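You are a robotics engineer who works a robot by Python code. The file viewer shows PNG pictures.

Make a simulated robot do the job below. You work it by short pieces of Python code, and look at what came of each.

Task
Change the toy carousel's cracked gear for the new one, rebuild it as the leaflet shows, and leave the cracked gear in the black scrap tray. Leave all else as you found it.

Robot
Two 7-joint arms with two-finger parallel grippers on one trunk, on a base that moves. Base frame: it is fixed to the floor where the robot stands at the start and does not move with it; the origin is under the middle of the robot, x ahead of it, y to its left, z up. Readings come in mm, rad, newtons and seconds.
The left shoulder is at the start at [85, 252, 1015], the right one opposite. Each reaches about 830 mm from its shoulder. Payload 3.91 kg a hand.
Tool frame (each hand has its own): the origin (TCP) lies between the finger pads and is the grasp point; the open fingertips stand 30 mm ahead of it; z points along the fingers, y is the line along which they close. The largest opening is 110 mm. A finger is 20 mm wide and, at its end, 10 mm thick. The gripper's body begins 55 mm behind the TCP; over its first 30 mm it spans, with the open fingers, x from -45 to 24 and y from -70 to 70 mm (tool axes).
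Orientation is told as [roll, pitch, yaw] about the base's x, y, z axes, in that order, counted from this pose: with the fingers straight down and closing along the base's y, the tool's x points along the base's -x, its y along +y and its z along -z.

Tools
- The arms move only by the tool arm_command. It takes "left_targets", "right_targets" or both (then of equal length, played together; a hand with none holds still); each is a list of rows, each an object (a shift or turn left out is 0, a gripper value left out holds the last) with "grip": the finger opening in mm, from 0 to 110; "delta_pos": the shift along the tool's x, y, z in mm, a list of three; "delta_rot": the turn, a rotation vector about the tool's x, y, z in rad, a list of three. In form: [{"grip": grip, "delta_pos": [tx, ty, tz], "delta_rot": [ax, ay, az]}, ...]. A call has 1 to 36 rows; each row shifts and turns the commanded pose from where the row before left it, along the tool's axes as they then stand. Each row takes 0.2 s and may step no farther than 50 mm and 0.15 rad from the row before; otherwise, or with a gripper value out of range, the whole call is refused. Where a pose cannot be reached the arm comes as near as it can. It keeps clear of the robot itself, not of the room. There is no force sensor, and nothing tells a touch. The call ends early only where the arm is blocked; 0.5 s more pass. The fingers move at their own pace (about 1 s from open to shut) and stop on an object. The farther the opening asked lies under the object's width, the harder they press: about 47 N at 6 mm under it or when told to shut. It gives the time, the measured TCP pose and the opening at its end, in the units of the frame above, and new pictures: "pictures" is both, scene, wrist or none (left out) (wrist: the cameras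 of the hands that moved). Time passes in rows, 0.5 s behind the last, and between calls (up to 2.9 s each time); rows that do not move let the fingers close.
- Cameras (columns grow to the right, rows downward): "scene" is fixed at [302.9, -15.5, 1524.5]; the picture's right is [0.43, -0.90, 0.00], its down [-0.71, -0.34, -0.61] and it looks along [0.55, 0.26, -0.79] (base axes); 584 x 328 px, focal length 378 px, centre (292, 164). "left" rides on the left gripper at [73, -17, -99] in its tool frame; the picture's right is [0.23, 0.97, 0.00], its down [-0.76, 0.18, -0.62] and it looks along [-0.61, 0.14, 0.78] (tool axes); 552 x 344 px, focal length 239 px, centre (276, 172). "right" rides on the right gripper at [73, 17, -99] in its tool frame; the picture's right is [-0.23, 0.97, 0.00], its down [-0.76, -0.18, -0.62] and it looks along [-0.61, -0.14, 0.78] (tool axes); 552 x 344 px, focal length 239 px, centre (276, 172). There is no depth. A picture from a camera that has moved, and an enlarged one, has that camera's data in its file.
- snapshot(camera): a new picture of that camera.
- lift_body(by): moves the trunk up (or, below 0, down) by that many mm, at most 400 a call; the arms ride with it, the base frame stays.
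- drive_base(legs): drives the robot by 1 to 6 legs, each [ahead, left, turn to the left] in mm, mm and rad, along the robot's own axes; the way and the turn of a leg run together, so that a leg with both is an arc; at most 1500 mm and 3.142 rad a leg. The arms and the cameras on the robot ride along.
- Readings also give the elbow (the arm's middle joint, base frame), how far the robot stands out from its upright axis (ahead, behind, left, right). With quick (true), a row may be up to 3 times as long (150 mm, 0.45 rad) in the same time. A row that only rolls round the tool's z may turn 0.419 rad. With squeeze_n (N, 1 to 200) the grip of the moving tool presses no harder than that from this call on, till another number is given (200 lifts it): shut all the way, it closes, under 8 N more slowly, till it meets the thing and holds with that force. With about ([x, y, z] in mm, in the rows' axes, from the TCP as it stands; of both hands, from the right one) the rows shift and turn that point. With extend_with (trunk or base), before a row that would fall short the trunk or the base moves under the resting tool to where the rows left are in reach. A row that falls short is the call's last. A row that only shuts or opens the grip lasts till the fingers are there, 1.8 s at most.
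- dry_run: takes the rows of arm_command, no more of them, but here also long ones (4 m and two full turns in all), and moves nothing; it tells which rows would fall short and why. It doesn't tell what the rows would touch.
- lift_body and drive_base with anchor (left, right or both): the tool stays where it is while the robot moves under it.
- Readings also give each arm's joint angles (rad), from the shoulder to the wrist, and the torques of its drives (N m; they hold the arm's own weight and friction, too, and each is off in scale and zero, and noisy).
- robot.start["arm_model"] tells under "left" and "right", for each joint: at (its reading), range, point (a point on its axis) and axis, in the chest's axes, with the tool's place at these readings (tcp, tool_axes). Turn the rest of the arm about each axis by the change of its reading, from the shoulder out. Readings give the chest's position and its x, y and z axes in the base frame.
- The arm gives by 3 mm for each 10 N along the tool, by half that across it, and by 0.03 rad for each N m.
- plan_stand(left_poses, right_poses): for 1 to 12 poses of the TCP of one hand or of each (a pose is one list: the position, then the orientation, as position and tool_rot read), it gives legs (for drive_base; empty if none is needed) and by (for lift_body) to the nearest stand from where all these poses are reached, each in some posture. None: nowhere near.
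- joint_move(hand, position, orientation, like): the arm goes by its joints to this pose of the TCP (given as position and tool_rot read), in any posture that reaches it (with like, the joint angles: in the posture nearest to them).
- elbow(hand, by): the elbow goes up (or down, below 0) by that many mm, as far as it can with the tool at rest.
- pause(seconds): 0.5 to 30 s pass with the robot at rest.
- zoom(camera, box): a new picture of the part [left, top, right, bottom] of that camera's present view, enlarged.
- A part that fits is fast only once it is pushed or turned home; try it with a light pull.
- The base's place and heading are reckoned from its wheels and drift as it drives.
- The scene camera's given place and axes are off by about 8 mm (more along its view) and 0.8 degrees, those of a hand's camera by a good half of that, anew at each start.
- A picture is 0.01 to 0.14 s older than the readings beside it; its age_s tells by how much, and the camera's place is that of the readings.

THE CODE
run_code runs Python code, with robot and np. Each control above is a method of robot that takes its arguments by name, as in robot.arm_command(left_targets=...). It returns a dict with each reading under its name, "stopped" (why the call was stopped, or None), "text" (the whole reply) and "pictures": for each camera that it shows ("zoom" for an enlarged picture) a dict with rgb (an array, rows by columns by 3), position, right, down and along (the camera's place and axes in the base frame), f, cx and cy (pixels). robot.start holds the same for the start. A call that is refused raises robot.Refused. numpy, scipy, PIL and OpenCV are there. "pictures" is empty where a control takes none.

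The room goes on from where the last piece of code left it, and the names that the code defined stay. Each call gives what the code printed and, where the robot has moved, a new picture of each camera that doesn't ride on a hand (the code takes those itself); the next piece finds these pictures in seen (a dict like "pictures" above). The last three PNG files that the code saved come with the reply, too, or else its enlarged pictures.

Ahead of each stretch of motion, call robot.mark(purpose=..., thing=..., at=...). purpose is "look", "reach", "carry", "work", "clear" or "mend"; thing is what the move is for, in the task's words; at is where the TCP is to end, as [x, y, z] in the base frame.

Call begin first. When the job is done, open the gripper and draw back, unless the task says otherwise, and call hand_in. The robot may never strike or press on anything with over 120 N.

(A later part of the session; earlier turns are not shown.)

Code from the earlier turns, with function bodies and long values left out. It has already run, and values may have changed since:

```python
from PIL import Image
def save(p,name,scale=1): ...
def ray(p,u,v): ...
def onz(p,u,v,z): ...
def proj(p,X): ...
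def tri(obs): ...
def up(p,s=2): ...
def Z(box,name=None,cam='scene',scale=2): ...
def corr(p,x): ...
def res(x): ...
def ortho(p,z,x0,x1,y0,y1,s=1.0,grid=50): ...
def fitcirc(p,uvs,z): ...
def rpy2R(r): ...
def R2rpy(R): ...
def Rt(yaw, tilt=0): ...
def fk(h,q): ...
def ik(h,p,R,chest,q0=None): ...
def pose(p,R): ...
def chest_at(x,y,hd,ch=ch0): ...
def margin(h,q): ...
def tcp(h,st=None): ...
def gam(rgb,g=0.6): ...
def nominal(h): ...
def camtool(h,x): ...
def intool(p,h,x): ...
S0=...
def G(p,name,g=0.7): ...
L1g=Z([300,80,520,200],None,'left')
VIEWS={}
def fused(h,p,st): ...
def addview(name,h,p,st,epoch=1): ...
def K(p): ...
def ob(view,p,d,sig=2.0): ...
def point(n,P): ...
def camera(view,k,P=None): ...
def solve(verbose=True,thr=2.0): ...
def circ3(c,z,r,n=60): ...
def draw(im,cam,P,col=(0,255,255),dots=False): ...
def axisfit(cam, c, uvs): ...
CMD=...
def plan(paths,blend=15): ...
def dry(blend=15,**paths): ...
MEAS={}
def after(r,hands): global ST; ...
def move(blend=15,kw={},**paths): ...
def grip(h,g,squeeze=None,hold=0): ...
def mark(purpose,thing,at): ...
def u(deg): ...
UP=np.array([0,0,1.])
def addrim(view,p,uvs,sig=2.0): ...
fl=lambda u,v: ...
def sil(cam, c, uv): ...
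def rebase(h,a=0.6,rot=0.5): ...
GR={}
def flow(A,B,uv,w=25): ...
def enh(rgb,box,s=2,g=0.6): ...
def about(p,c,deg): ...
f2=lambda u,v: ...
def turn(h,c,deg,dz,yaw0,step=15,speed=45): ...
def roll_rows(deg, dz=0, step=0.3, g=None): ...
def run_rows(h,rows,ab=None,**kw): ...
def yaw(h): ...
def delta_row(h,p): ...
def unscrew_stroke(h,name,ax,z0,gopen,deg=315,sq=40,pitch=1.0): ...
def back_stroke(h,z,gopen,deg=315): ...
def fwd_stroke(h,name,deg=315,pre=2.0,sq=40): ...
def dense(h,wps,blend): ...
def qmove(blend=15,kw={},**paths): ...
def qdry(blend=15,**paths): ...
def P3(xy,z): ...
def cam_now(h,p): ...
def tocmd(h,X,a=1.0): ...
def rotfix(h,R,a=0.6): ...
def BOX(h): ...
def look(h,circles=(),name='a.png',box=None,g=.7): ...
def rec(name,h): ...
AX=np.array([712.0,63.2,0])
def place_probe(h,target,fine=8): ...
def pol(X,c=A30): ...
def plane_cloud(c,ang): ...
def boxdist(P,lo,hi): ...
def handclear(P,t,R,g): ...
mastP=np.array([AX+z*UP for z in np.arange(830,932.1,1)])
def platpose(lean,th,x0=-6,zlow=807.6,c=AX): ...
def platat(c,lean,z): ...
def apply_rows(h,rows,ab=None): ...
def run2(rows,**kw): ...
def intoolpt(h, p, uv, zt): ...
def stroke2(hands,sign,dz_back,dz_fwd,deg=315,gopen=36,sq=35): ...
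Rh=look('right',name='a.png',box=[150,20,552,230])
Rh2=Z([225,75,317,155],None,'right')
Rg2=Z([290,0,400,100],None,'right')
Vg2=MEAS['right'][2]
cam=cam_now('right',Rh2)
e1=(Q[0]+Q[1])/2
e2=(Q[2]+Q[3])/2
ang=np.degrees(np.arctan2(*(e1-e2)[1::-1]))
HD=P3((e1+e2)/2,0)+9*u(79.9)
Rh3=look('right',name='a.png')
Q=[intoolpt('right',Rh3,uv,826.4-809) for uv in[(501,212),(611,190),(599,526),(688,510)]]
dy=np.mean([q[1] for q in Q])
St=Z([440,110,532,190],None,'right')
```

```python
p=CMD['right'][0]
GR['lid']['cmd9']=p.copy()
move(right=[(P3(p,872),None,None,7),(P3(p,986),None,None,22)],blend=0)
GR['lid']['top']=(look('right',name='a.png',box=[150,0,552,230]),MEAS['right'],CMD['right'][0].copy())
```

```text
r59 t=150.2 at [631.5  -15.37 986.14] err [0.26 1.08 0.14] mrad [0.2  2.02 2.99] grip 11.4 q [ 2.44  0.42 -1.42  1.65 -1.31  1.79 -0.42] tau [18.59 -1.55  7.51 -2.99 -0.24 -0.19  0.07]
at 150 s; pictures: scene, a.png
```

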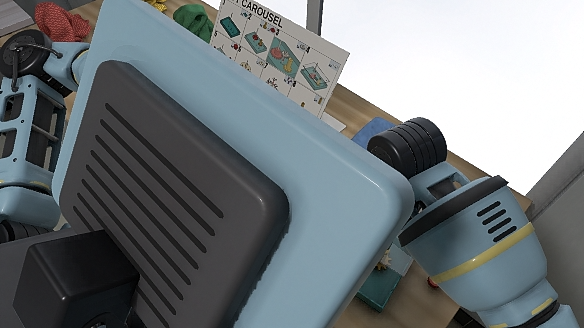

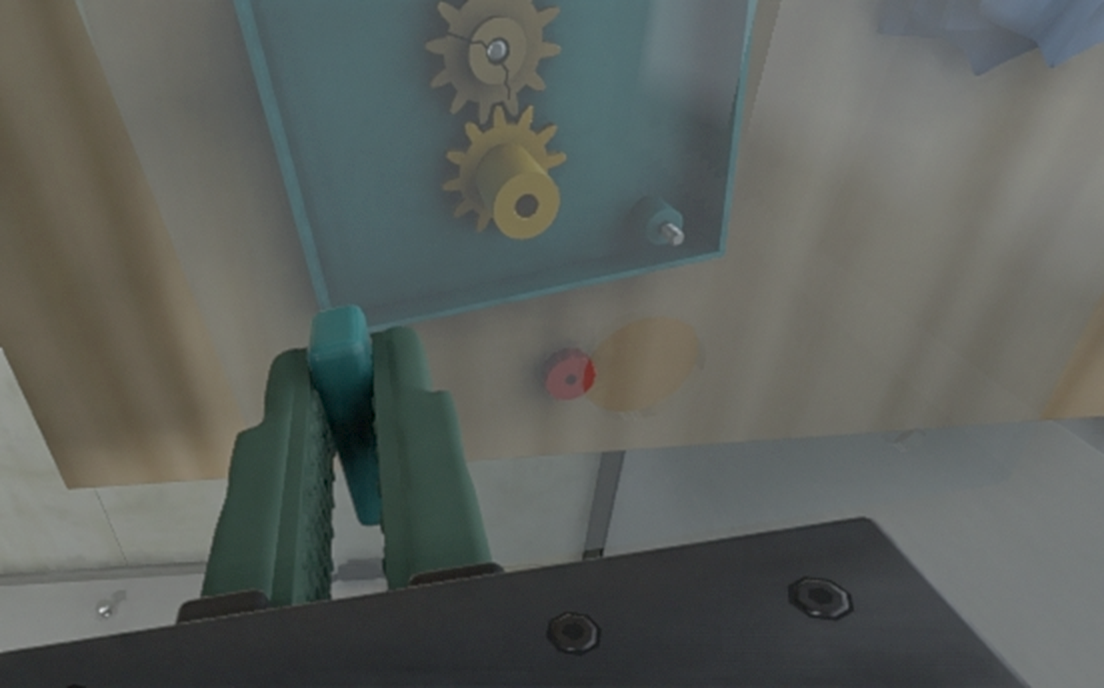

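```python
Rt2=Z([275,0,385,70],None,'right'); G(Rt2,'a.png',.6); Vt2=MEAS['right'][2]
s_=2*min(552/160,344/100); kk=dict(f=238.7*s_,cx=(276-(390-552/s_))*s_,cy=(172-(150-344/s_))*s_)
cw=camera('r2',kk); tL,RL=VIEWS['l35']['t'],VIEWS['l35']['R']
for n,uv in dict(plate_top=(715,226),plate_bot=(742,357),box=(680,215),cable=(652,170),ring=(637,115),motor=(628,40)).items():
    o,d=ray(cw,*fl(*uv)); print(n,[RL.T@(o+((tL+RL[:,1]*yy-o)@RL[:,1])/(d@RL[:,1])*d-tL) for yy in(-40,0,40)])
```

```text
plate_top [array([-35.6 , -40.  , -93.31]), array([-49.96,   0.  , -89.93]), array([-64.31,  40.  , -86.55])]
plate_bot [array([-35.22, -40.  , -62.3 ]), array([-49.53,   0.  , -55.63]), array([-63.85,  40.  , -48.97])]
box [array([-28.44, -40.  , -97.49]), array([-42.03,   0.  , -94.55]), array([-55.63,  40.  , -91.61])]
cable [array([ -24.57,  -40.  , -108.66]), array([ -37.75,   -0.  , -106.91]), array([ -50.94,   40.  , -105.15])]
ring [array([ -23.99,  -40.  , -121.28]), array([ -37.11,    0.  , -120.86]), array([ -50.23,   40.  , -120.44])]
motor [array([ -25.63,  -40.  , -137.9 ]), array([ -38.92,    0.  , -139.23]), array([ -52.22,   40.  , -140.57])]
at 150 s; pictures: a.png
```

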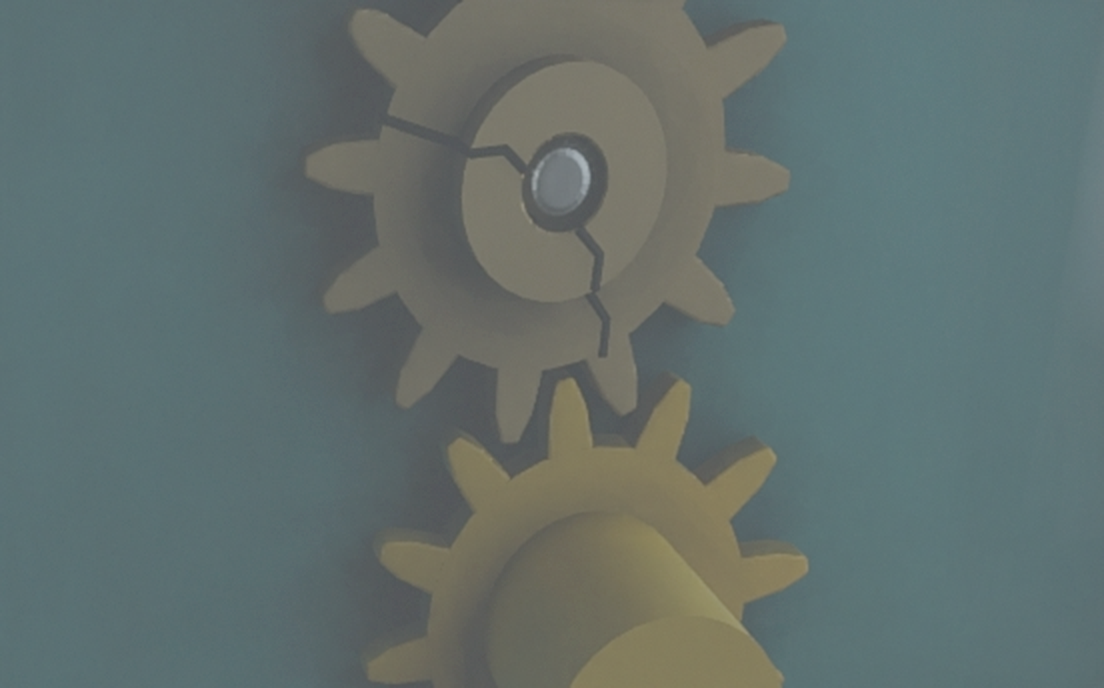

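```python
ca,cb=camera(Vg2,K(Rg2)),camera(Vt2,K(Rt2))
Xh,e=tri([(ca,680,199),(cb,565,182)]); print('hub',Xh,e)
TT=[tri([(ca,*a_),(cb,*b_)])[0] for a_,b_ in[((378,176),(306,166)),((920,191),(790,183)),((589,471),(510,442)),((397,330),(327,306)),((478,432),(403,405)),((838,342),(730,318)),((930,25),(785,32)),((442,5),(357,14))]]
for X in TT: print(pol(X,Xh[:2]))
GX=np.array([701.5,3.0,0])
wr=[(P3((600,-150),986),None,None,32),(P3((520,-365),965),None,None,32)]
wl=[(P3((640,200),985),Rt(80),38,32),(P3((680,60),985),None,None,32),(P3(GX-12*u(80),960),None,None,32),(P3(GX-10*u(80),900),None,None,25),(GX+850*UP,None,36,20)]
o_,ps_=plan(dict(left=wl,right=wr),20)
for a_,b_ in zip(ps_['left'],ps_['right']):
    Q=(mastP-a_[0])@a_[1]; Q[:,1]=np.abs(Q[:,1])
    print(a_[0],b_[0],'mast: body %.0f fingers %.0f'%(boxdist(Q,[-48,0,-140],[24,70,-55])-4,boxdist(Q,[-12,0,-55],[12,38,30])-4),'lid edge gap %.0f'%(a_[0][1]-24-(b_[0][1]+197)))
```

```text
hub [701.7    3.41 785.51] [0.7989269919063974, 0.7989269919063223]
r 27.9 ang 154.4 z 781.1
r 28.0 ang 334.4 z 772.9
r 26.2 ang 242.6 z 779.9
r 27.6 ang 181.1 z 785.9
r 26.3 ang 211.4 z 783.5
r 26.9 ang 304.8 z 775.4
r 28.1 ang 3.3 z 771.3
r 26.0 ang 124.1 z 770.2
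[616.93 296.88 938.87] [629.86 -22.38 986.  ] mast: body 206 fingers 219 lid edge gap 98
[621.53 277.57 948.06] [626.71 -35.82 986.  ] mast: body 190 fingers 200 lid edge gap 92
[627.89 250.87 960.78] [621.85 -56.6  986.  ] mast: body 171 fingers 172 lid edge gap 86
[634.29 223.99 973.58] [616.44 -79.73 986.  ] mast: body 154 fingers 145 lid edge gap 83
[641.13 196.57 983.51] [ 611.03 -102.86  986.  ] mast: body 141 fingers 118 lid edge gap 78
[649.27 167.56 985.  ] [ 605.62 -125.99  986.  ] mast: body 124 fingers 89 lid edge gap 73
[657.63 138.28 985.  ] [ 599.65 -148.94  985.58] mast: body 111 fingers 60 lid edge gap 66
[666. 109. 985.] [ 592.06 -171.33  983.92] mast: body 105 fingers 33 lid edge gap 59
[674.37  79.72 985.  ] [ 583.82 -193.5   981.75] mast: body 104 fingers 19 lid edge gap 52
[682.53  51.03 981.29] [ 575.57 -215.67  979.59] mast: body 100 fingers 16 lid edge gap 46
[690.36  23.29 971.66] [ 567.32 -237.84  977.42] mast: body 91 fingers 29 lid edge gap 40
[697.34  -1.31 960.03] [ 559.07 -260.01  975.25] mast: body 81 fingers 50 lid edge gap 38
[699.52  -8.18 941.39] [ 550.82 -282.18  973.09] mast: body 65 fingers 56 lid edge gap 53
[699.66  -7.41 917.63] [ 542.57 -304.35  970.92] mast: body 43 fingers 56 lid edge gap 76
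[700.    -5.53 895.91] [ 534.32 -326.52  968.76] mast: body 25 fingers 54 lid edge gap 100
[700.56  -2.36 877.21] [ 526.91 -346.44  966.81] mast: body 15 fingers 51 lid edge gap 123
[701.19   1.22 859.02] [ 522.11 -359.32  965.55] mast: body 11 fingers 47 lid edge gap 140
[701.5   3.  850. ] [ 520. -365.  965.] mast: body 9 fingers 45 lid edge gap 147
at 150 s; pictures: none, as the robot has not moved
```

```python
dry(left=wl,right=wr,blend=20)
mark('reach','cracked gear',GX+808*UP)
move(left=wl,right=wr,blend=20)
Lg=look('left',[(GX,785.5,11),(GX,785.5,4.3)],name='a.png',box=[170,40,390,200])
look('right',name='b.png',box=[150,0,552,230]);
```

```text
18 rows: every row is in reach
l60 t=154.2 at [700.39   2.23 850.  ] err [-1.11 -0.77 -0.  ] mrad [-1.29 -3.42 -1.49] grip 36.2 q [ 2.37  0.02 -1.76  1.22 -1.33  1.46 -0.27] tau [19.93  2.61  6.62 -1.16 -0.14 -0.13  0.15]
r60 t=154.2 at [ 519.78 -365.68  965.64] err [-0.22 -0.68  0.64] mrad [0.74 2.39 2.27] grip 11.4 q [ 2.48  1.19 -1.52  1.63 -1.44  1.89 -1.25] tau [14.49 -4.97  7.53 -1.49 -0.11 -0.11  0.06]
at 154 s; pictures: scene, a.png, b.png
```

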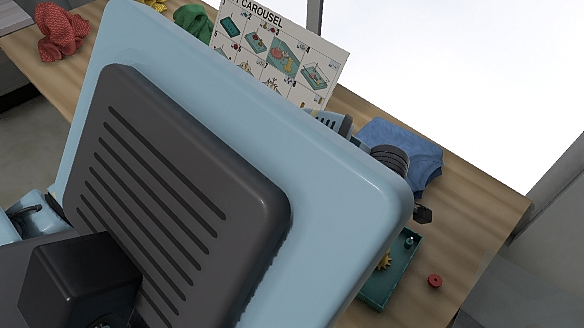

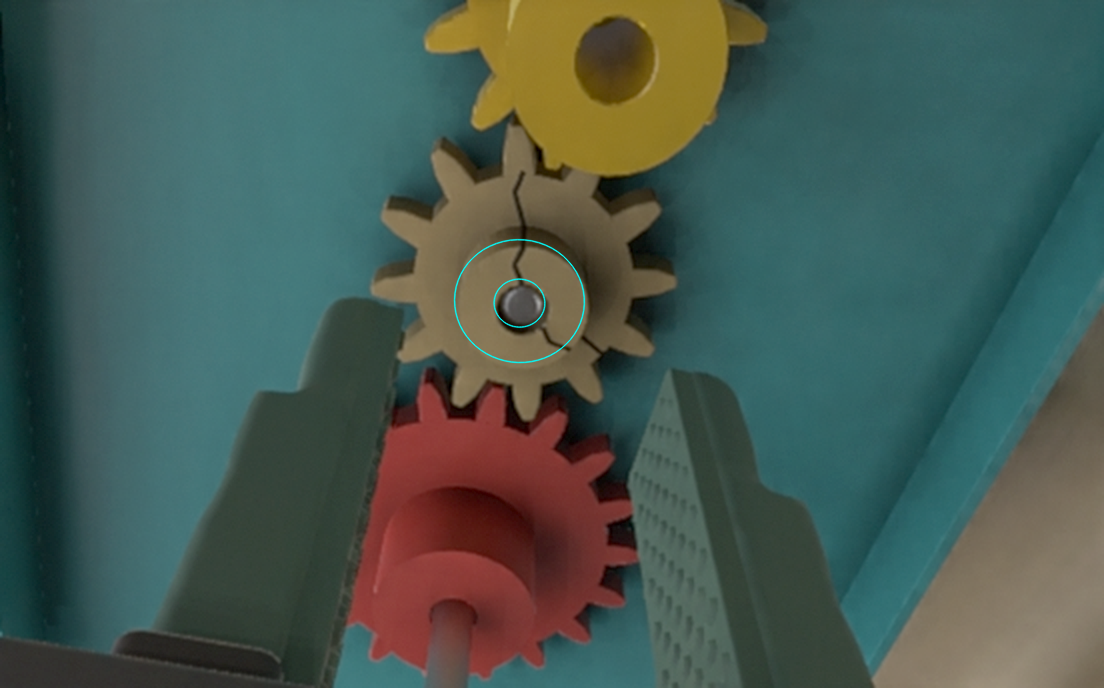

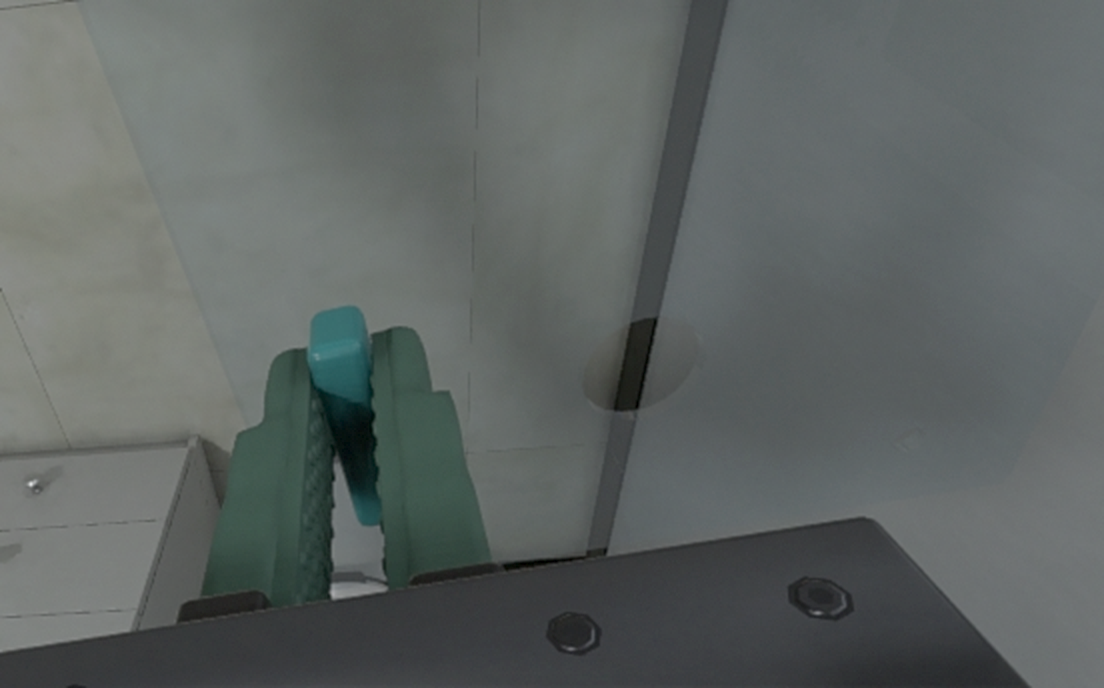

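```python
cg=cam_now('left',Lg)
Xh,e=tri([(cg,521,307),(ca,680,199),(cb,565,182)]); print('hub',Xh,e)
print('pin',tri([(cg,521,304),(ca,674,196),(cb,561,181)]))
tipsL=[(372,289),(383,215),(434,152),(514,125),(661,208),(677,283),(652,353),(598,401),(529,419),(458,404),(401,358)]
for uv in tipsL: print(uv,pol(onz(cg,*uv,776.5),Xh[:2]))
for a_,b_,c_ in[((378,176),(306,166),(652,353)),((920,191),(790,183),(383,215)),((397,330),(327,306),(677,283)),((930,25),(785,32),(372,289))]:
    X,e=tri([(ca,*a_),(cb,*b_),(cg,*c_)]); print(pol(X,Xh[:2]),np.round(e,1))
print('red hub top',axisfit(cg,AX[:2],[(375,610),(400,568),(460,551),(510,568),(535,612)]))
```

```text
hub [701.47   3.48 786.  ] [0.2660487446738467, 0.6923505184712494, 0.9136413448910673]
pin (array([701.38,   3.55, 784.53]), [0.15752407971935253, 0.687605858908509, 0.8178849944986749])
(372, 289) r 26.3 ang 5.0 z 776.5
(383, 215) r 26.2 ang 335.2 z 776.5
(434, 152) r 26.6 ang 304.8 z 776.5
(514, 125) r 26.9 ang 275.0 z 776.5
(661, 208) r 27.5 ang 213.0 z 776.5
(677, 283) r 27.7 ang 184.1 z 776.5
(652, 353) r 27.6 ang 154.9 z 776.5
(598, 401) r 27.4 ang 125.7 z 776.5
(529, 419) r 27.1 ang 96.5 z 776.5
(458, 404) r 26.7 ang 66.4 z 776.5
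(401, 358) r 26.3 ang 35.9 z 776.5
r 27.2 ang 155.3 z 777.3 [0.7 0.8 0.2]
r 26.6 ang 335.2 z 777.0 [0.5 0.9 0.4]
r 27.1 ang 185.0 z 778.0 [0.6 1.  0.4]
r 26.7 ang 5.3 z 776.2 [0.7 1.  0.4]
red hub top (array([796.72,  15.55]), np.float64(1.1524090018263777))
at 154 s; pictures: none, as the robot has not moved
```

```python
GX=P3(Xh,0)
tg=P3(onz(cg,521,306,785.5),808.8)
move(left=[(tocmd('left',tg,0.8),None,32,14)])
t=MEAS['left'][0]
Lg2=look('left',[(t,786,11),(t,786,4.3)],name='a.png')
```

```text
l61 t=155.4 at [702.16   3.38 809.29] err [ 0.05 -0.67  0.49] mrad [-1.39 -5.   -0.65] grip 32.3 q [ 2.3   0.01 -1.8   1.22 -1.38  1.4  -0.26] tau [19.66  1.53  6.37 -0.84 -0.21 -0.27  0.16]
at 155 s; pictures: scene, a.png
```

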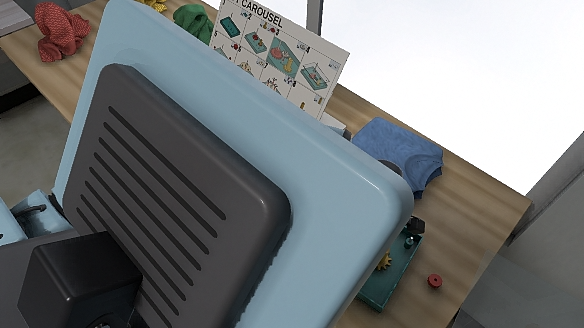

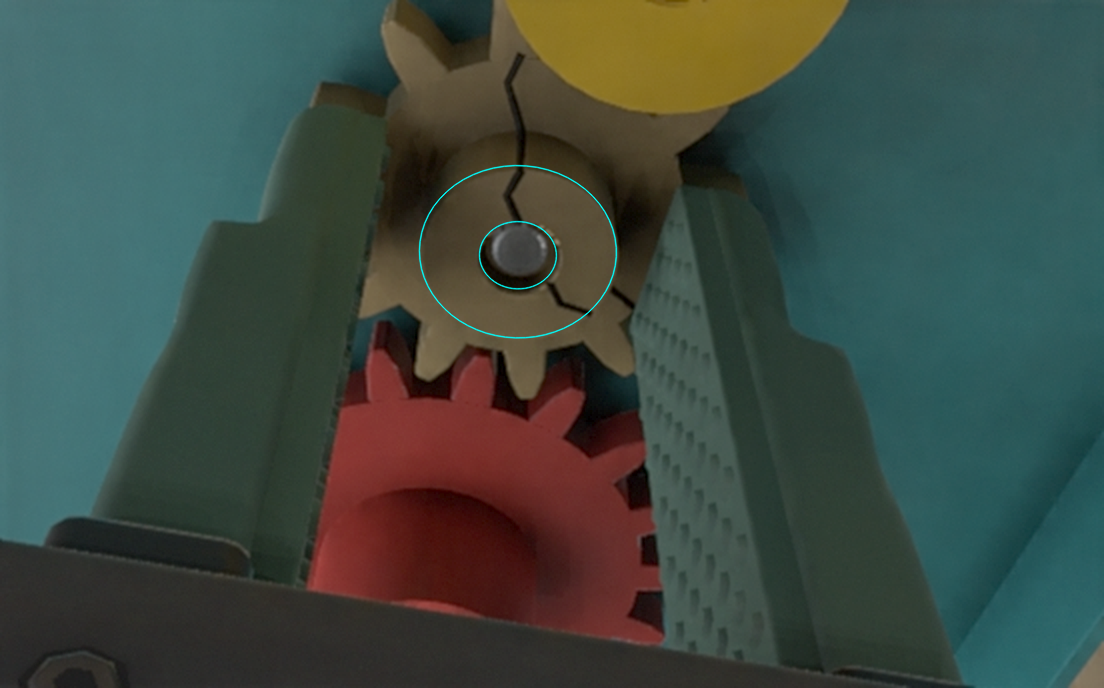

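```python
TRAY=(795,380)
mark('carry','cracked gear',P3(TRAY,802))
grip('left',0,squeeze=22); rec('old','left')
p=CMD['left'][0]
move(left=[(P3(p,832),None,None,7),(P3(p,905),None,None,20)],blend=0)
Lp=look('left',name='a.png',box=[170,10,390,190]); GR['old']['up']=(Lp,MEAS['left'],CMD['left'][0].copy())
cs2=camera('s',K(S0['gear']))
tp=[(601,216),(677,232),(726,274),(737,333),(703,389),(634,432),(546,448),(467,429),(417,386),(411,329),(447,270),(518,230)]
def gearfit(cam,tp,z):
    c,r_,e=fitcirc(cam,tp,z); P=np.array([onz(cam,*uv,z)[:2] for uv in tp])-c; a_=np.arctan2(P[:,1],P[:,0])
    return c,r_,e,np.degrees(np.angle(np.exp(12j*a_).mean())/12)%30
print(gearfit(cs2,tp,769.5), onz(cs2,560,288,779), onz(camera('l1',K(L1g)),812,419,779))
print(gearfit(cg,tipsL,777))
```

```text
l62 t=156.6 at [702.12   3.33 809.13] err [ 0.01 -0.72  0.33] mrad [ 0.04 -4.11 -0.8 ] grip 20.8 q [ 2.3   0.01 -1.8   1.22 -1.38  1.4  -0.26] tau [20.07  1.52  6.55 -0.98 -0.19 -0.23  0.17]
l63 t=158.6 at [701.5    3.75 904.21] err [-0.61 -0.3  -0.79] mrad [ 0.35 -1.49 -0.33] grip 20.8 q [ 2.43  0.01 -1.7   1.18 -1.29  1.55 -0.29] tau [20.15  3.12  6.53 -0.72 -0.09 -0.13  0.24]
(array([831.37, 549.38]), np.float64(26.86743209208513), np.float64(0.44526938922385995), np.float64(26.060325639544843)) [831.6  549.91 779.  ] [831.04 549.25 779.  ]
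(array([700.77,   3.3 ]), np.float64(26.86892430172377), np.float64(0.06553571701645566), np.float64(5.004317419033421))
at 159 s; pictures: scene, a.png
```

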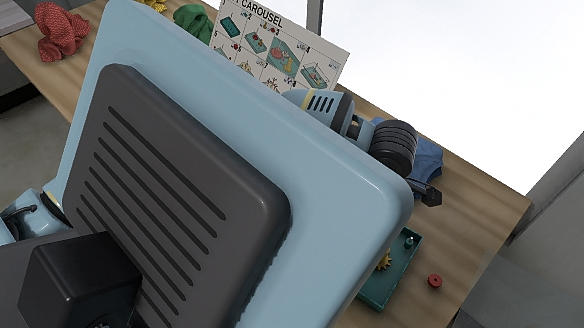

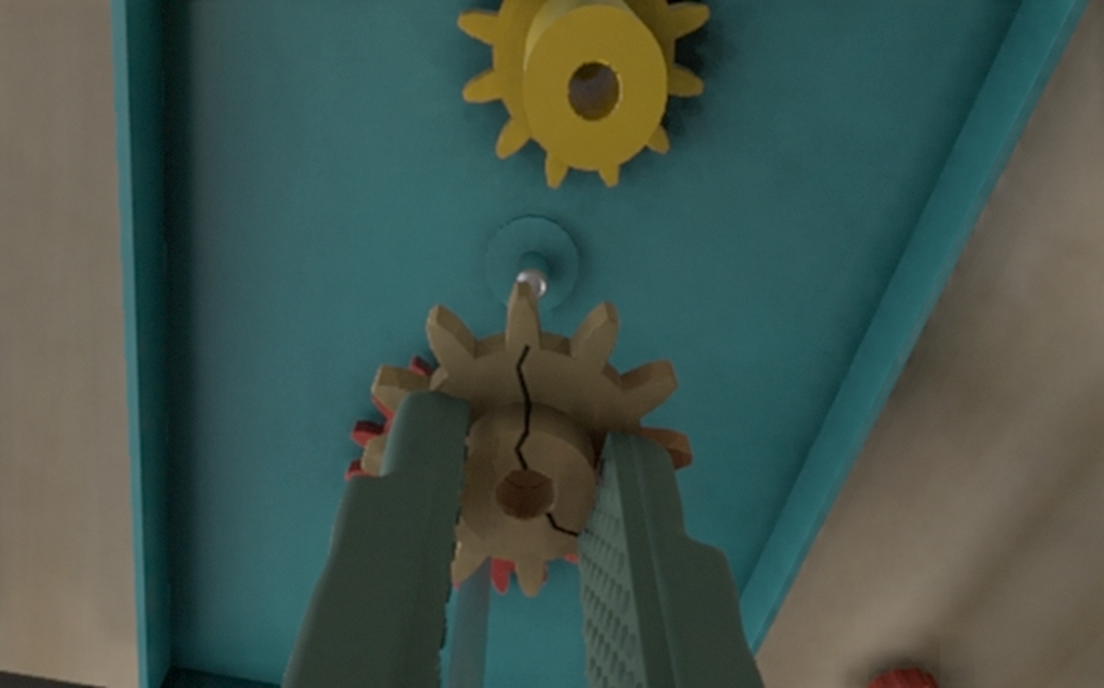

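```python
w=[(P3(GX-5*u(80),975),None,None,30),(P3((702,60),992),None,None),(P3((770,300),935),Rt(75),None),(P3(TRAY,860),Rt(73),None),(P3(TRAY,804.5),None,None,14)]
dry(left=w,blend=16)
move(left=w,blend=16)
look('left',name='a.png',box=[100,0,450,220]);
```

```text
19 rows: every row is in reach
l64 t=162.8 at [795.02 378.47 804.1 ] err [ 0.02 -1.53 -0.4 ] mrad [ 2.87 -2.61 -3.93] grip 20.8 q [ 2.3   1.02 -1.8   1.73 -1.53  1.44 -0.85] tau [15.79  0.24  7.44  0.33 -0.18 -0.26  0.18]
at 163 s; pictures: scene, a.png
```

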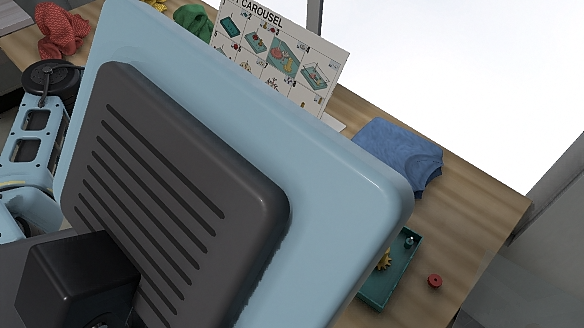

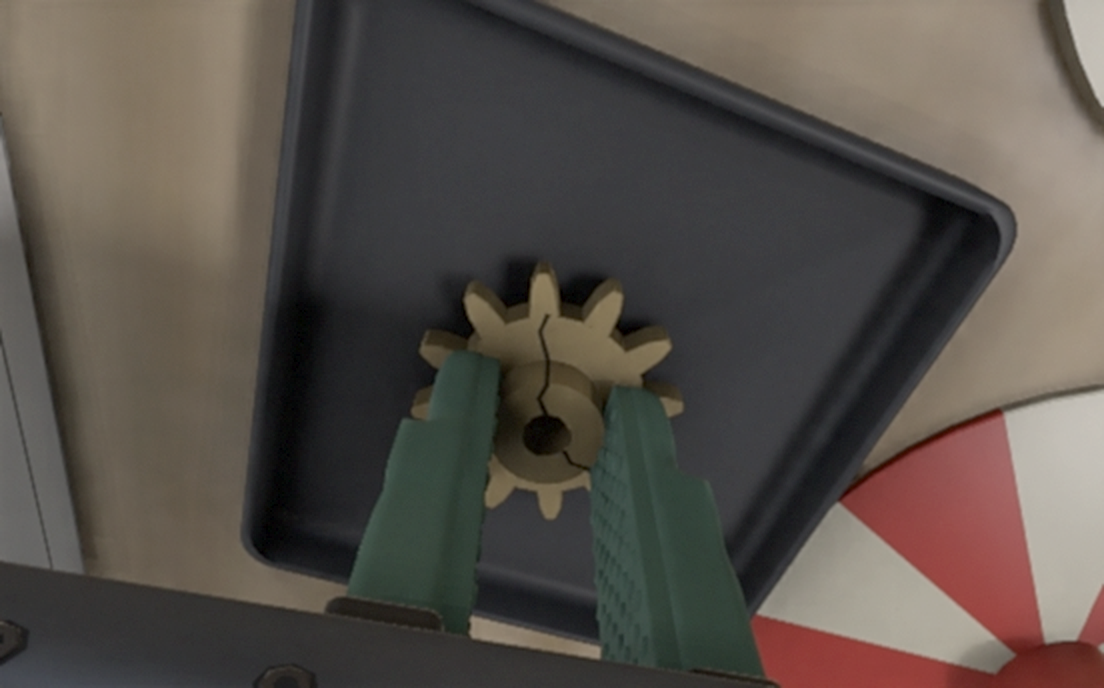

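```python
move(left=[(CMD['left'][0]-3.0*UP,None,None,3)])
```

```text
l65 t=163.3 at [795.12 378.43 803.56] err [ 0.12 -1.57  2.06] mrad [ 2.66 -4.96 -3.57] grip 20.8 q [ 2.3   1.02 -1.8   1.73 -1.53  1.44 -0.85] tau [14.16  0.26  6.99  0.64 -0.22 -0.35  0.19]
at 163 s; pictures: scene
```

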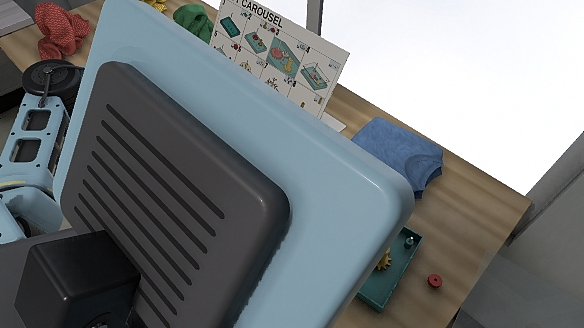

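```python
mark('clear','cracked gear',P3(TRAY,850))
run_rows('left',[dict(delta_pos=[0,0,-2.2]),dict(grip=33.)])
look('left',name='b.png',box=[100,0,450,220])
NG=np.array([830.5,548.6,0])
mark('reach','new gear',NG+803.7*UP)
CMD['left'][0]+=[-0.1,-0.8,0]
move(left=[(P3(TRAY,840),None,None,25),(P3((815,480),865),Rt(71),None),(NG+845*UP,None,34,25)],blend=18)
Ln=look('left',[(NG,780.5,11),(NG,780.5,4.3)],name='a.png',box=[200,60,360,170])
```

```text
l66 t=164.0 at [794.99 379.24 804.13] err [-0.01 -0.76  0.43] mrad [ 1.83 -4.45 -3.7 ] grip 32.8 q [ 2.3   1.02 -1.8   1.74 -1.53  1.44 -0.85] tau [15.95 -0.52  7.41  0.22 -0.13 -0.14  0.22]
l67 t=166.2 at [831.24 549.02 845.38] err [0.74 0.42 0.38] mrad [ 2.82 -0.44  0.45] grip 33.9 q [ 2.34  1.26 -1.73  1.5  -1.52  1.57 -1.35] tau [13.11 -0.93  7.58  0.35 -0.23 -0.17  0.2 ]
at 166 s; pictures: scene, b.png, a.png
```

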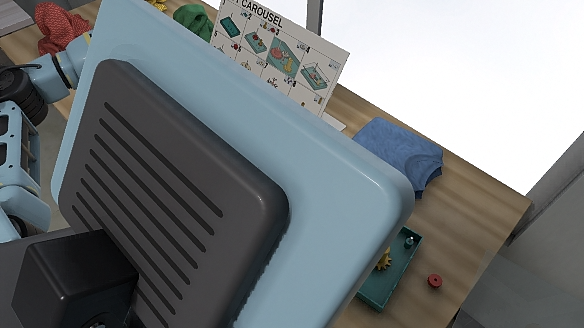

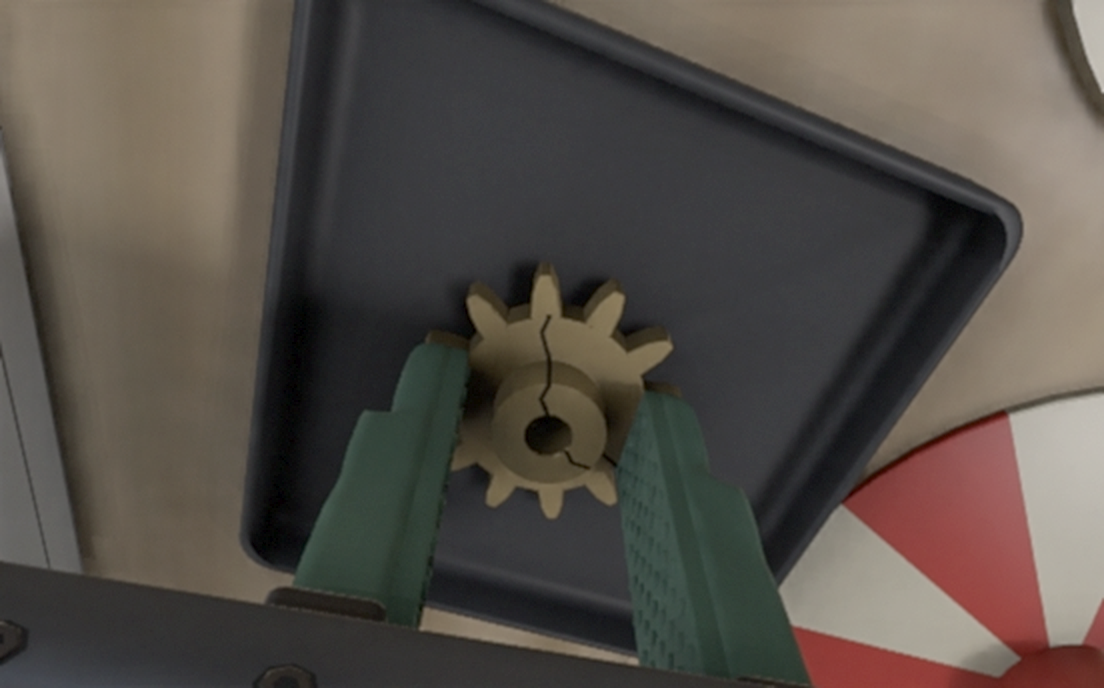

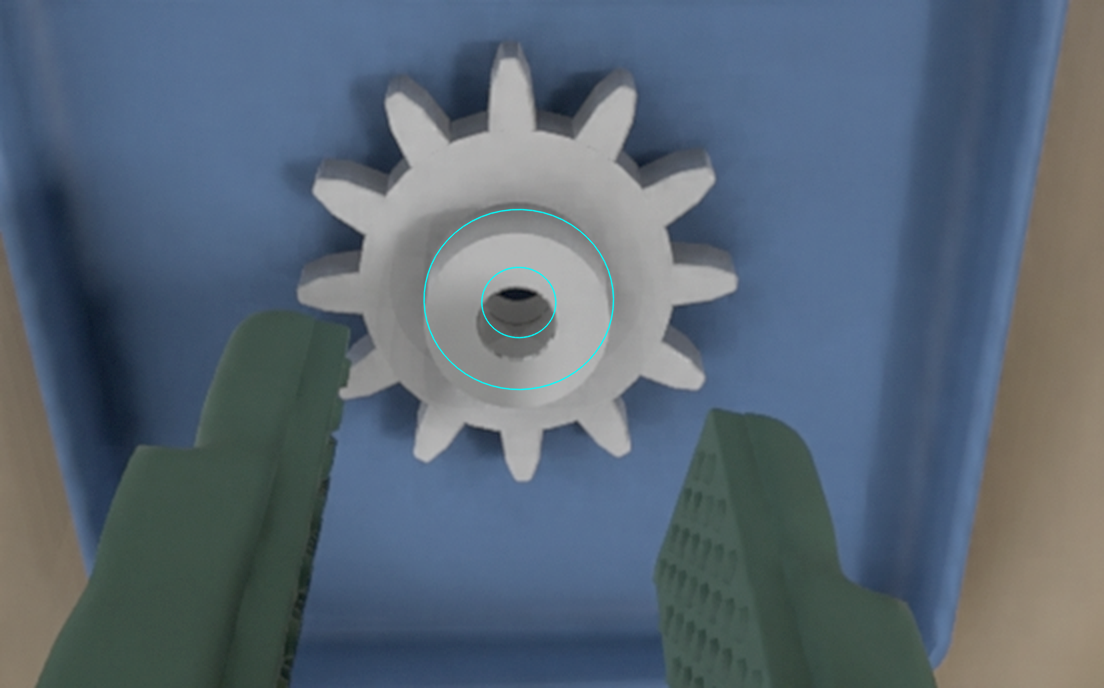

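```python
cn=cam_now('left',Ln)
tpn=[(511,56),(627,86),(712,175),(736,283),(700,383),(625,453),(523,480),(421,459),(298,294),(315,187),(390,91)]
for z in(770,771.5,773): print(z,gearfit(cn,tpn,z),onz(cn,517,323,z+9.2))
c_,r_,e_,ph=gearfit(cn,tpn,771.5)
yw=71-(np.degrees(R2rpy(MEAS['left'][1])[2])-71)+(ph-26.0); print(yw)
tg=P3(0.5*(c_+onz(cn,517,323,780.6)[:2]),803.7)
move(left=[(tocmd('left',tg,0.9),Rt(yw),32,14)])
Ln2=look('left',name=None)
Image.fromarray(gam(np.vstack([Lg2['rgb'],Ln2['rgb']]),.7)).save('a.png')
```

```text
770 (array([831.11, 551.09]), np.float64(26.92917529171807), np.float64(0.2924584373600574), np.float64(26.048953975552337)) [831.02 551.61 779.2 ]
771.5 (array([831.04, 550.46]), np.float64(26.698612124815583), np.float64(0.2899544563136942), np.float64(26.048953975551367)) [830.95 550.94 780.7 ]
773 (array([830.97, 549.83]), np.float64(26.468048957843695), np.float64(0.28745047535155877), np.float64(26.04895397555327)) [830.88 550.27 782.2 ]
71.02323322365831
l68 t=167.2 at [830.56 550.33 804.18] err [ 0.24 -0.01  0.83] mrad [ 4.52 -0.48 -1.4 ] grip 31.6 q [ 2.31  1.26 -1.81  1.51 -1.53  1.46 -1.35] tau [12.87 -0.36  7.41  0.65 -0.21 -0.29  0.25]
at 167 s; pictures: scene, a.png
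```

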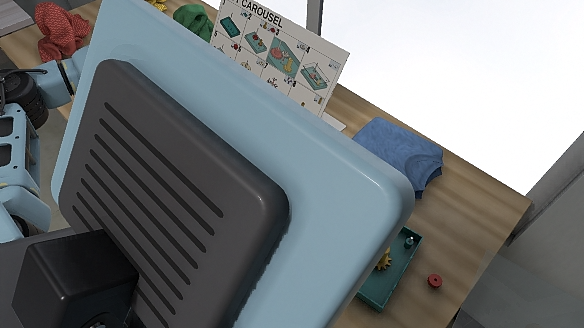

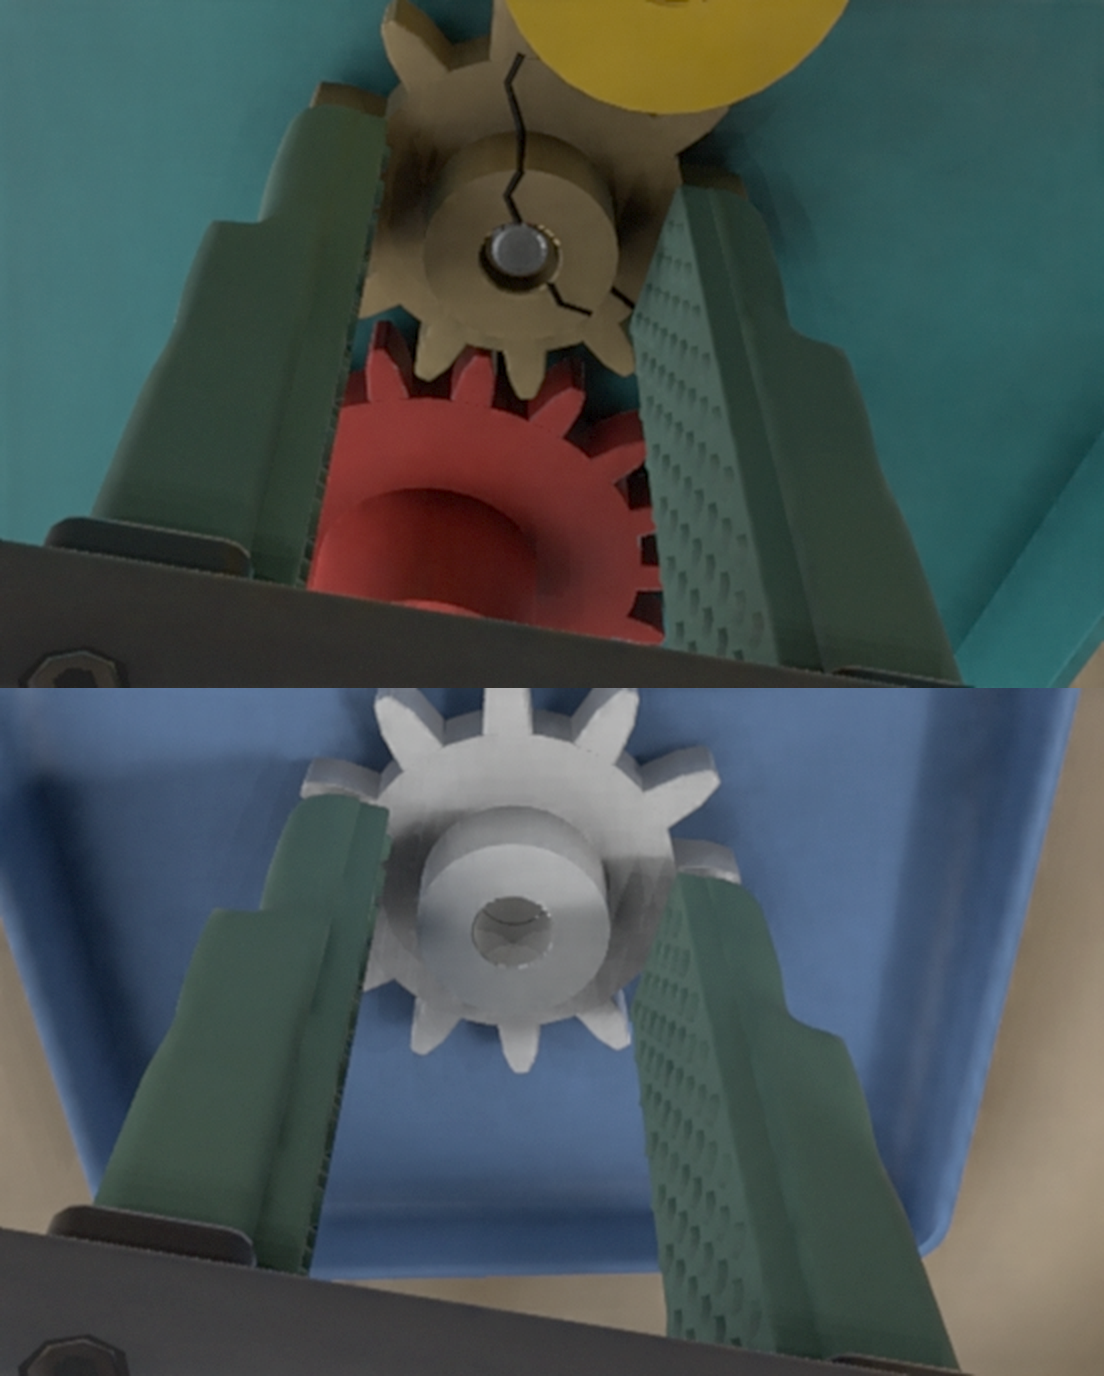

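```python
d_old=intoolpt('left',Lg2,(521,257),23.2); d_new=intoolpt('left',Ln2,(512,244),24.7); print(d_old,d_new)
mark('carry','new gear',GX+809*UP)
run_rows('left',[dict(delta_pos=[float(d_new[0]-d_old[0]),float(d_new[1]),1.3]),dict(grip=0.)],squeeze_n=22)
rec('new','left')
Image.fromarray(gam(np.vstack([GR['old']['z']['rgb'],GR['new']['z']['rgb']]),.7)).save('a.png')
```

```text
[-0.02  0.48 23.2 ] [ 0.52 -0.7  24.7 ]
l69 t=168.6 at [830.54 549.25 802.26] err [-0.27 -0.35  0.2 ] mrad [ 4.11 -1.07 -1.55] grip 20.8 q [ 2.3   1.26 -1.81  1.5  -1.53  1.46 -1.35] tau [13.19 -1.14  7.32  0.41 -0.19 -0.25  0.23]
at 169 s; pictures: scene, a.png
```

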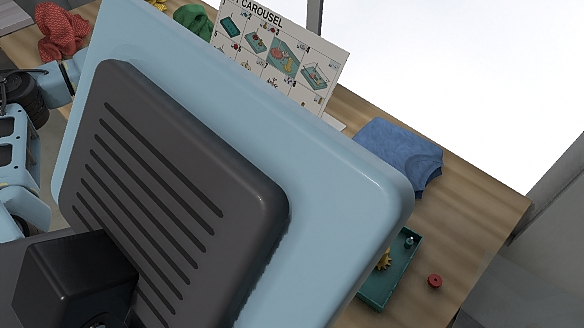

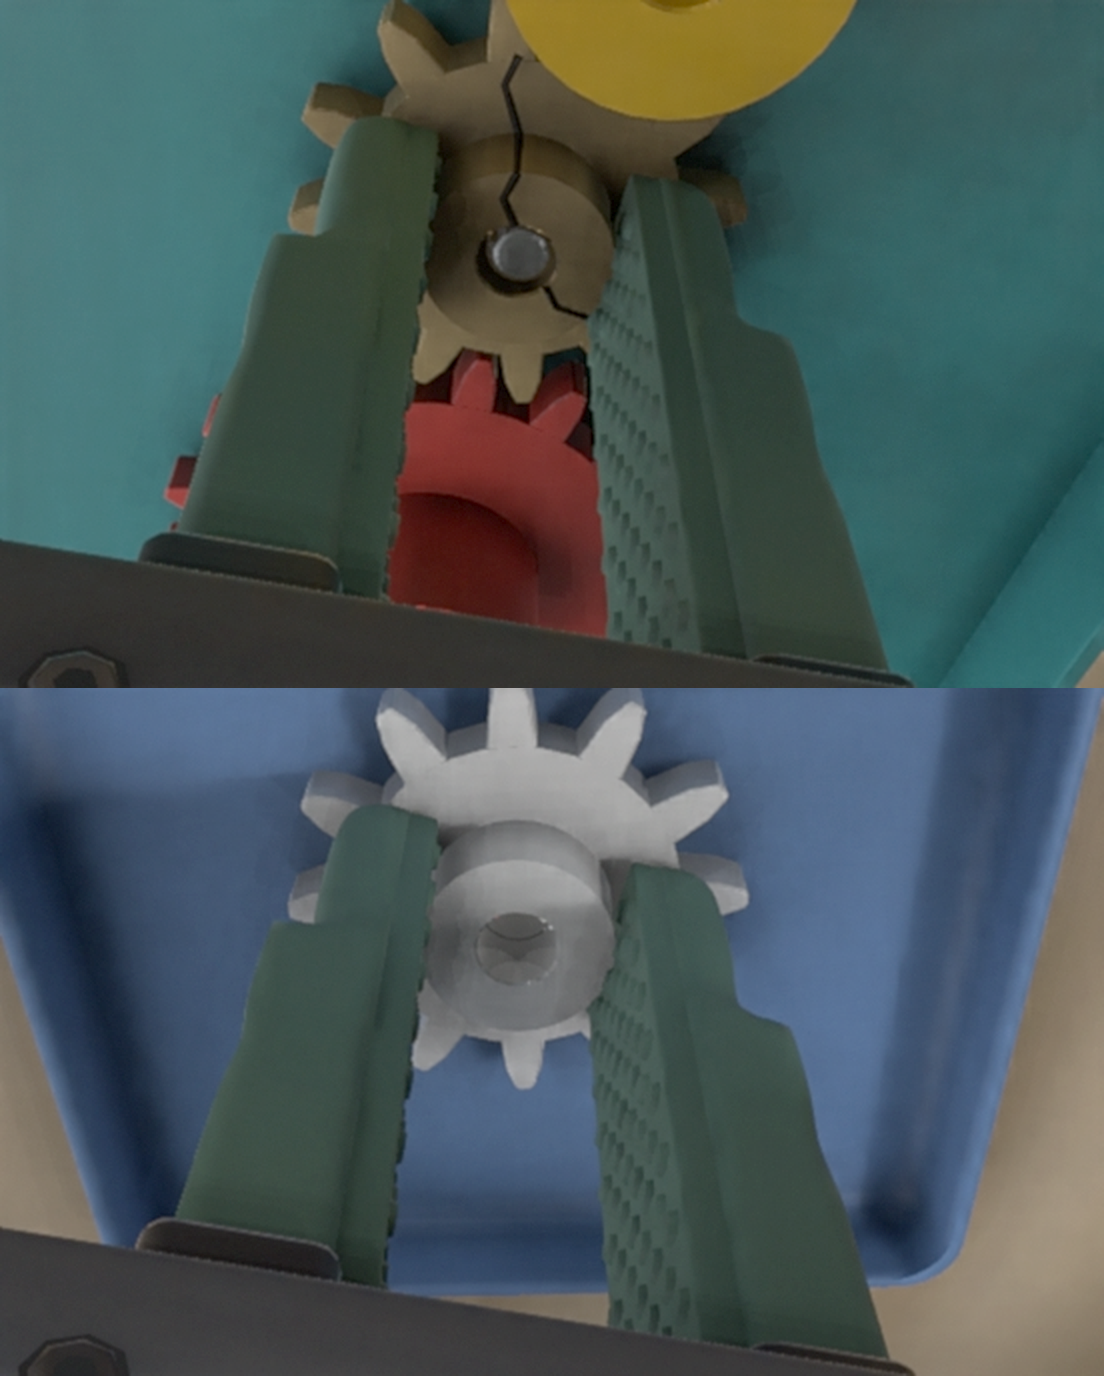

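```python
PIN=np.array([701.6,3.5,0])
w=[(P3(CMD['left'][0],840),None,None,20),(P3((800,440),910),None,None),(P3((730,160),992),Rt(78),None),(P3((708,50),992),Rt(80),None),(P3(PIN-4*u(80),965),None,None,30),(PIN+900*UP,None,None,25),(PIN+829*UP,None,None,18)]
o_,ps_=plan(dict(left=w),16)
for a_ in ps_['left'][9:]:
    Q=(mastP-a_[0])@a_[1]; Q[:,1]=np.abs(Q[:,1])
    print(a_[0],'mast: body %.0f gear %.0f'%(boxdist(Q,[-48,0,-140],[24,70,-55])-4,boxdist(Q,[-27,0,-55],[27,27,41])-4))
dry(left=w,blend=16)
```

```text
[765.35 301.41 950.59] mast: body 228 gear 213
[756.2  264.78 961.31] mast: body 197 gear 175
[747.04 228.15 972.04] mast: body 169 gear 138
[737.88 191.53 982.77] mast: body 146 gear 100
[729.   154.56 991.51] mast: body 130 gear 64
[721.23 116.16 992.  ] mast: body 115 gear 29
[713.53  77.67 992.  ] mast: body 111 gear 15
[707.44  45.29 988.57] mast: body 108 gear 12
[703.69  19.35 975.59] mast: body 95 gear 14
[701.22   1.68 959.04] mast: body 79 gear 31
[701.22   1.34 935.59] mast: body 56 gear 32
[701.48   2.8  911.1 ] mast: body 33 gear 30
[701.59   3.44 891.6 ] mast: body 15 gear 30
[701.6    3.5  873.95] mast: body 9 gear 30
[701.6    3.5  856.29] mast: body 9 gear 30
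[701.6    3.5  838.68] mast: body 9 gear 30
[701.6   3.5 829. ] mast: body 9 gear 30
26 rows: every row is in reach
at 169 s; pictures: scene
```

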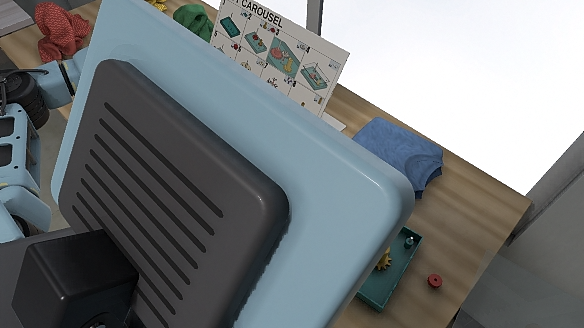

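```python
move(left=w,blend=16)
Li=look('left',name=None,box=[170,20,390,200]); im=gam(Li['rgb'],.7).copy(); ci=cam_now('left',Li)
# where the neighbours should show, from the earlier views of this same camera
yt_=onz(cg,615,59,825.3); 
redt=[onz(cg,*uv,777) for uv in[(429,381),(497,392),(562,412),(610,459),(636,556),(622,602),(587,640),(540,665)]]
print(yt_,[pol(X,AX[:2]) for X in redt])
draw(im,ci,circ3(yt_,825.3,4.6));draw(im,ci,circ3(yt_,825.3,12.4));draw(im,ci,np.array(redt),dots=True)
Image.fromarray(im).save('a.png')
```

```text
l70 t=174.4 at [702.01   2.54 827.82] err [ 0.41 -0.96 -1.18] mrad [-0.53  1.79  0.26] grip 20.8 q [ 2.32  0.01 -1.78  1.21 -1.36  1.43 -0.27] tau [20.6   2.02  6.58 -0.53 -0.16 -0.2   0.2 ]
[692.68 -43.83 825.3 ] ['r 40.5 ang 278.0 z 777.0', 'r 39.2 ang 259.4 z 777.0', 'r 40.2 ang 240.5 z 777.0', 'r 39.1 ang 219.8 z 777.0', 'r 38.1 ang 181.9 z 777.0', 'r 38.4 ang 162.4 z 777.0', 'r 37.9 ang 142.1 z 777.0', 'r 37.3 ang 121.9 z 777.0']
at 174 s; pictures: scene, a.png
```

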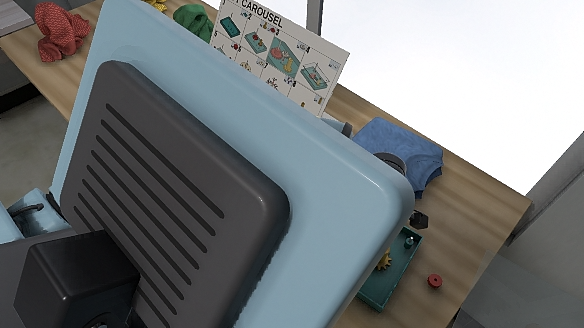

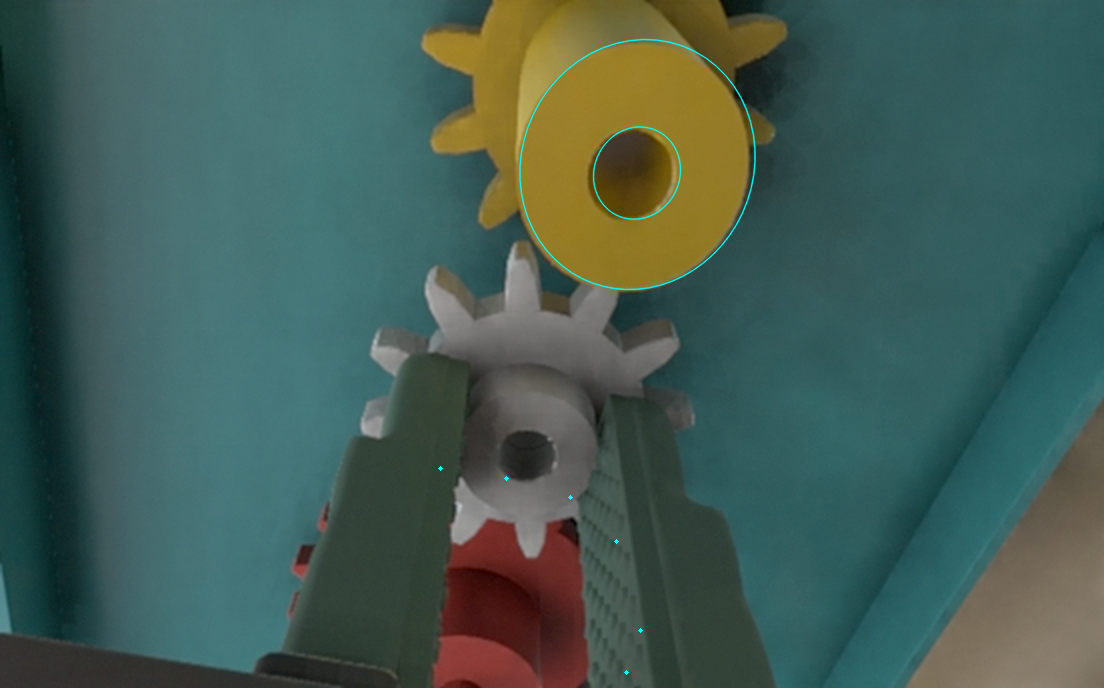

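```python
def lower(h,zs,xy=None,tol=1.8,speed=4):
    e0=MEAS[h][0][2]-CMD[h][0][2]; e0=np.clip(e0,-0.6,0.6)
    for z in zs:
        p=CMD[h][0].copy(); 
        if xy is not None: p[:2]=xy
        p[2]=z-e0; move(**{h:[(p,None,None,speed)]})
        if MEAS[h][0][2]-z>tol: print('resistance at',MEAS[h][0][2]); return False
    return True
ok=lower('left',[820.5,813.5],xy=CMD['left'][0][:2]+[0,0.7])
if ok: lower('left',[808.0],tol=9)
Li2=look('left',name=None)
Image.fromarray(gam(np.vstack([GR['old']['z']['rgb'],Li2['rgb']]),.7)).save('a.png')
```

```text
l71 t=175.2 at [701.43   5.01 820.39] err [-0.17  0.81 -0.71] mrad [-0.25  2.73 -0.43] grip 20.8 q [ 2.31  0.02 -1.79  1.21 -1.37  1.42 -0.27] tau [19.82  2.75  6.52 -0.89 -0.23 -0.28  0.19]
l72 t=175.9 at [702.16   3.73 813.64] err [ 0.56 -0.47 -0.46] mrad [ 0.72  2.12 -0.26] grip 20.8 q [ 2.3   0.01 -1.79  1.21 -1.38  1.41 -0.27] tau [19.99  1.92  6.46 -0.62 -0.33 -0.37  0.21]
l73 t=176.6 at [701.46   3.36 808.94] err [-0.14 -0.84  0.47] mrad [-0.15  1.57  0.53] grip 20.8 q [ 2.29  0.01 -1.8   1.21 -1.38  1.4  -0.27] tau [19.38  1.72  6.03 -0.61 -0.28 -0.32  0.22]
at 177 s; pictures: scene, a.png
```

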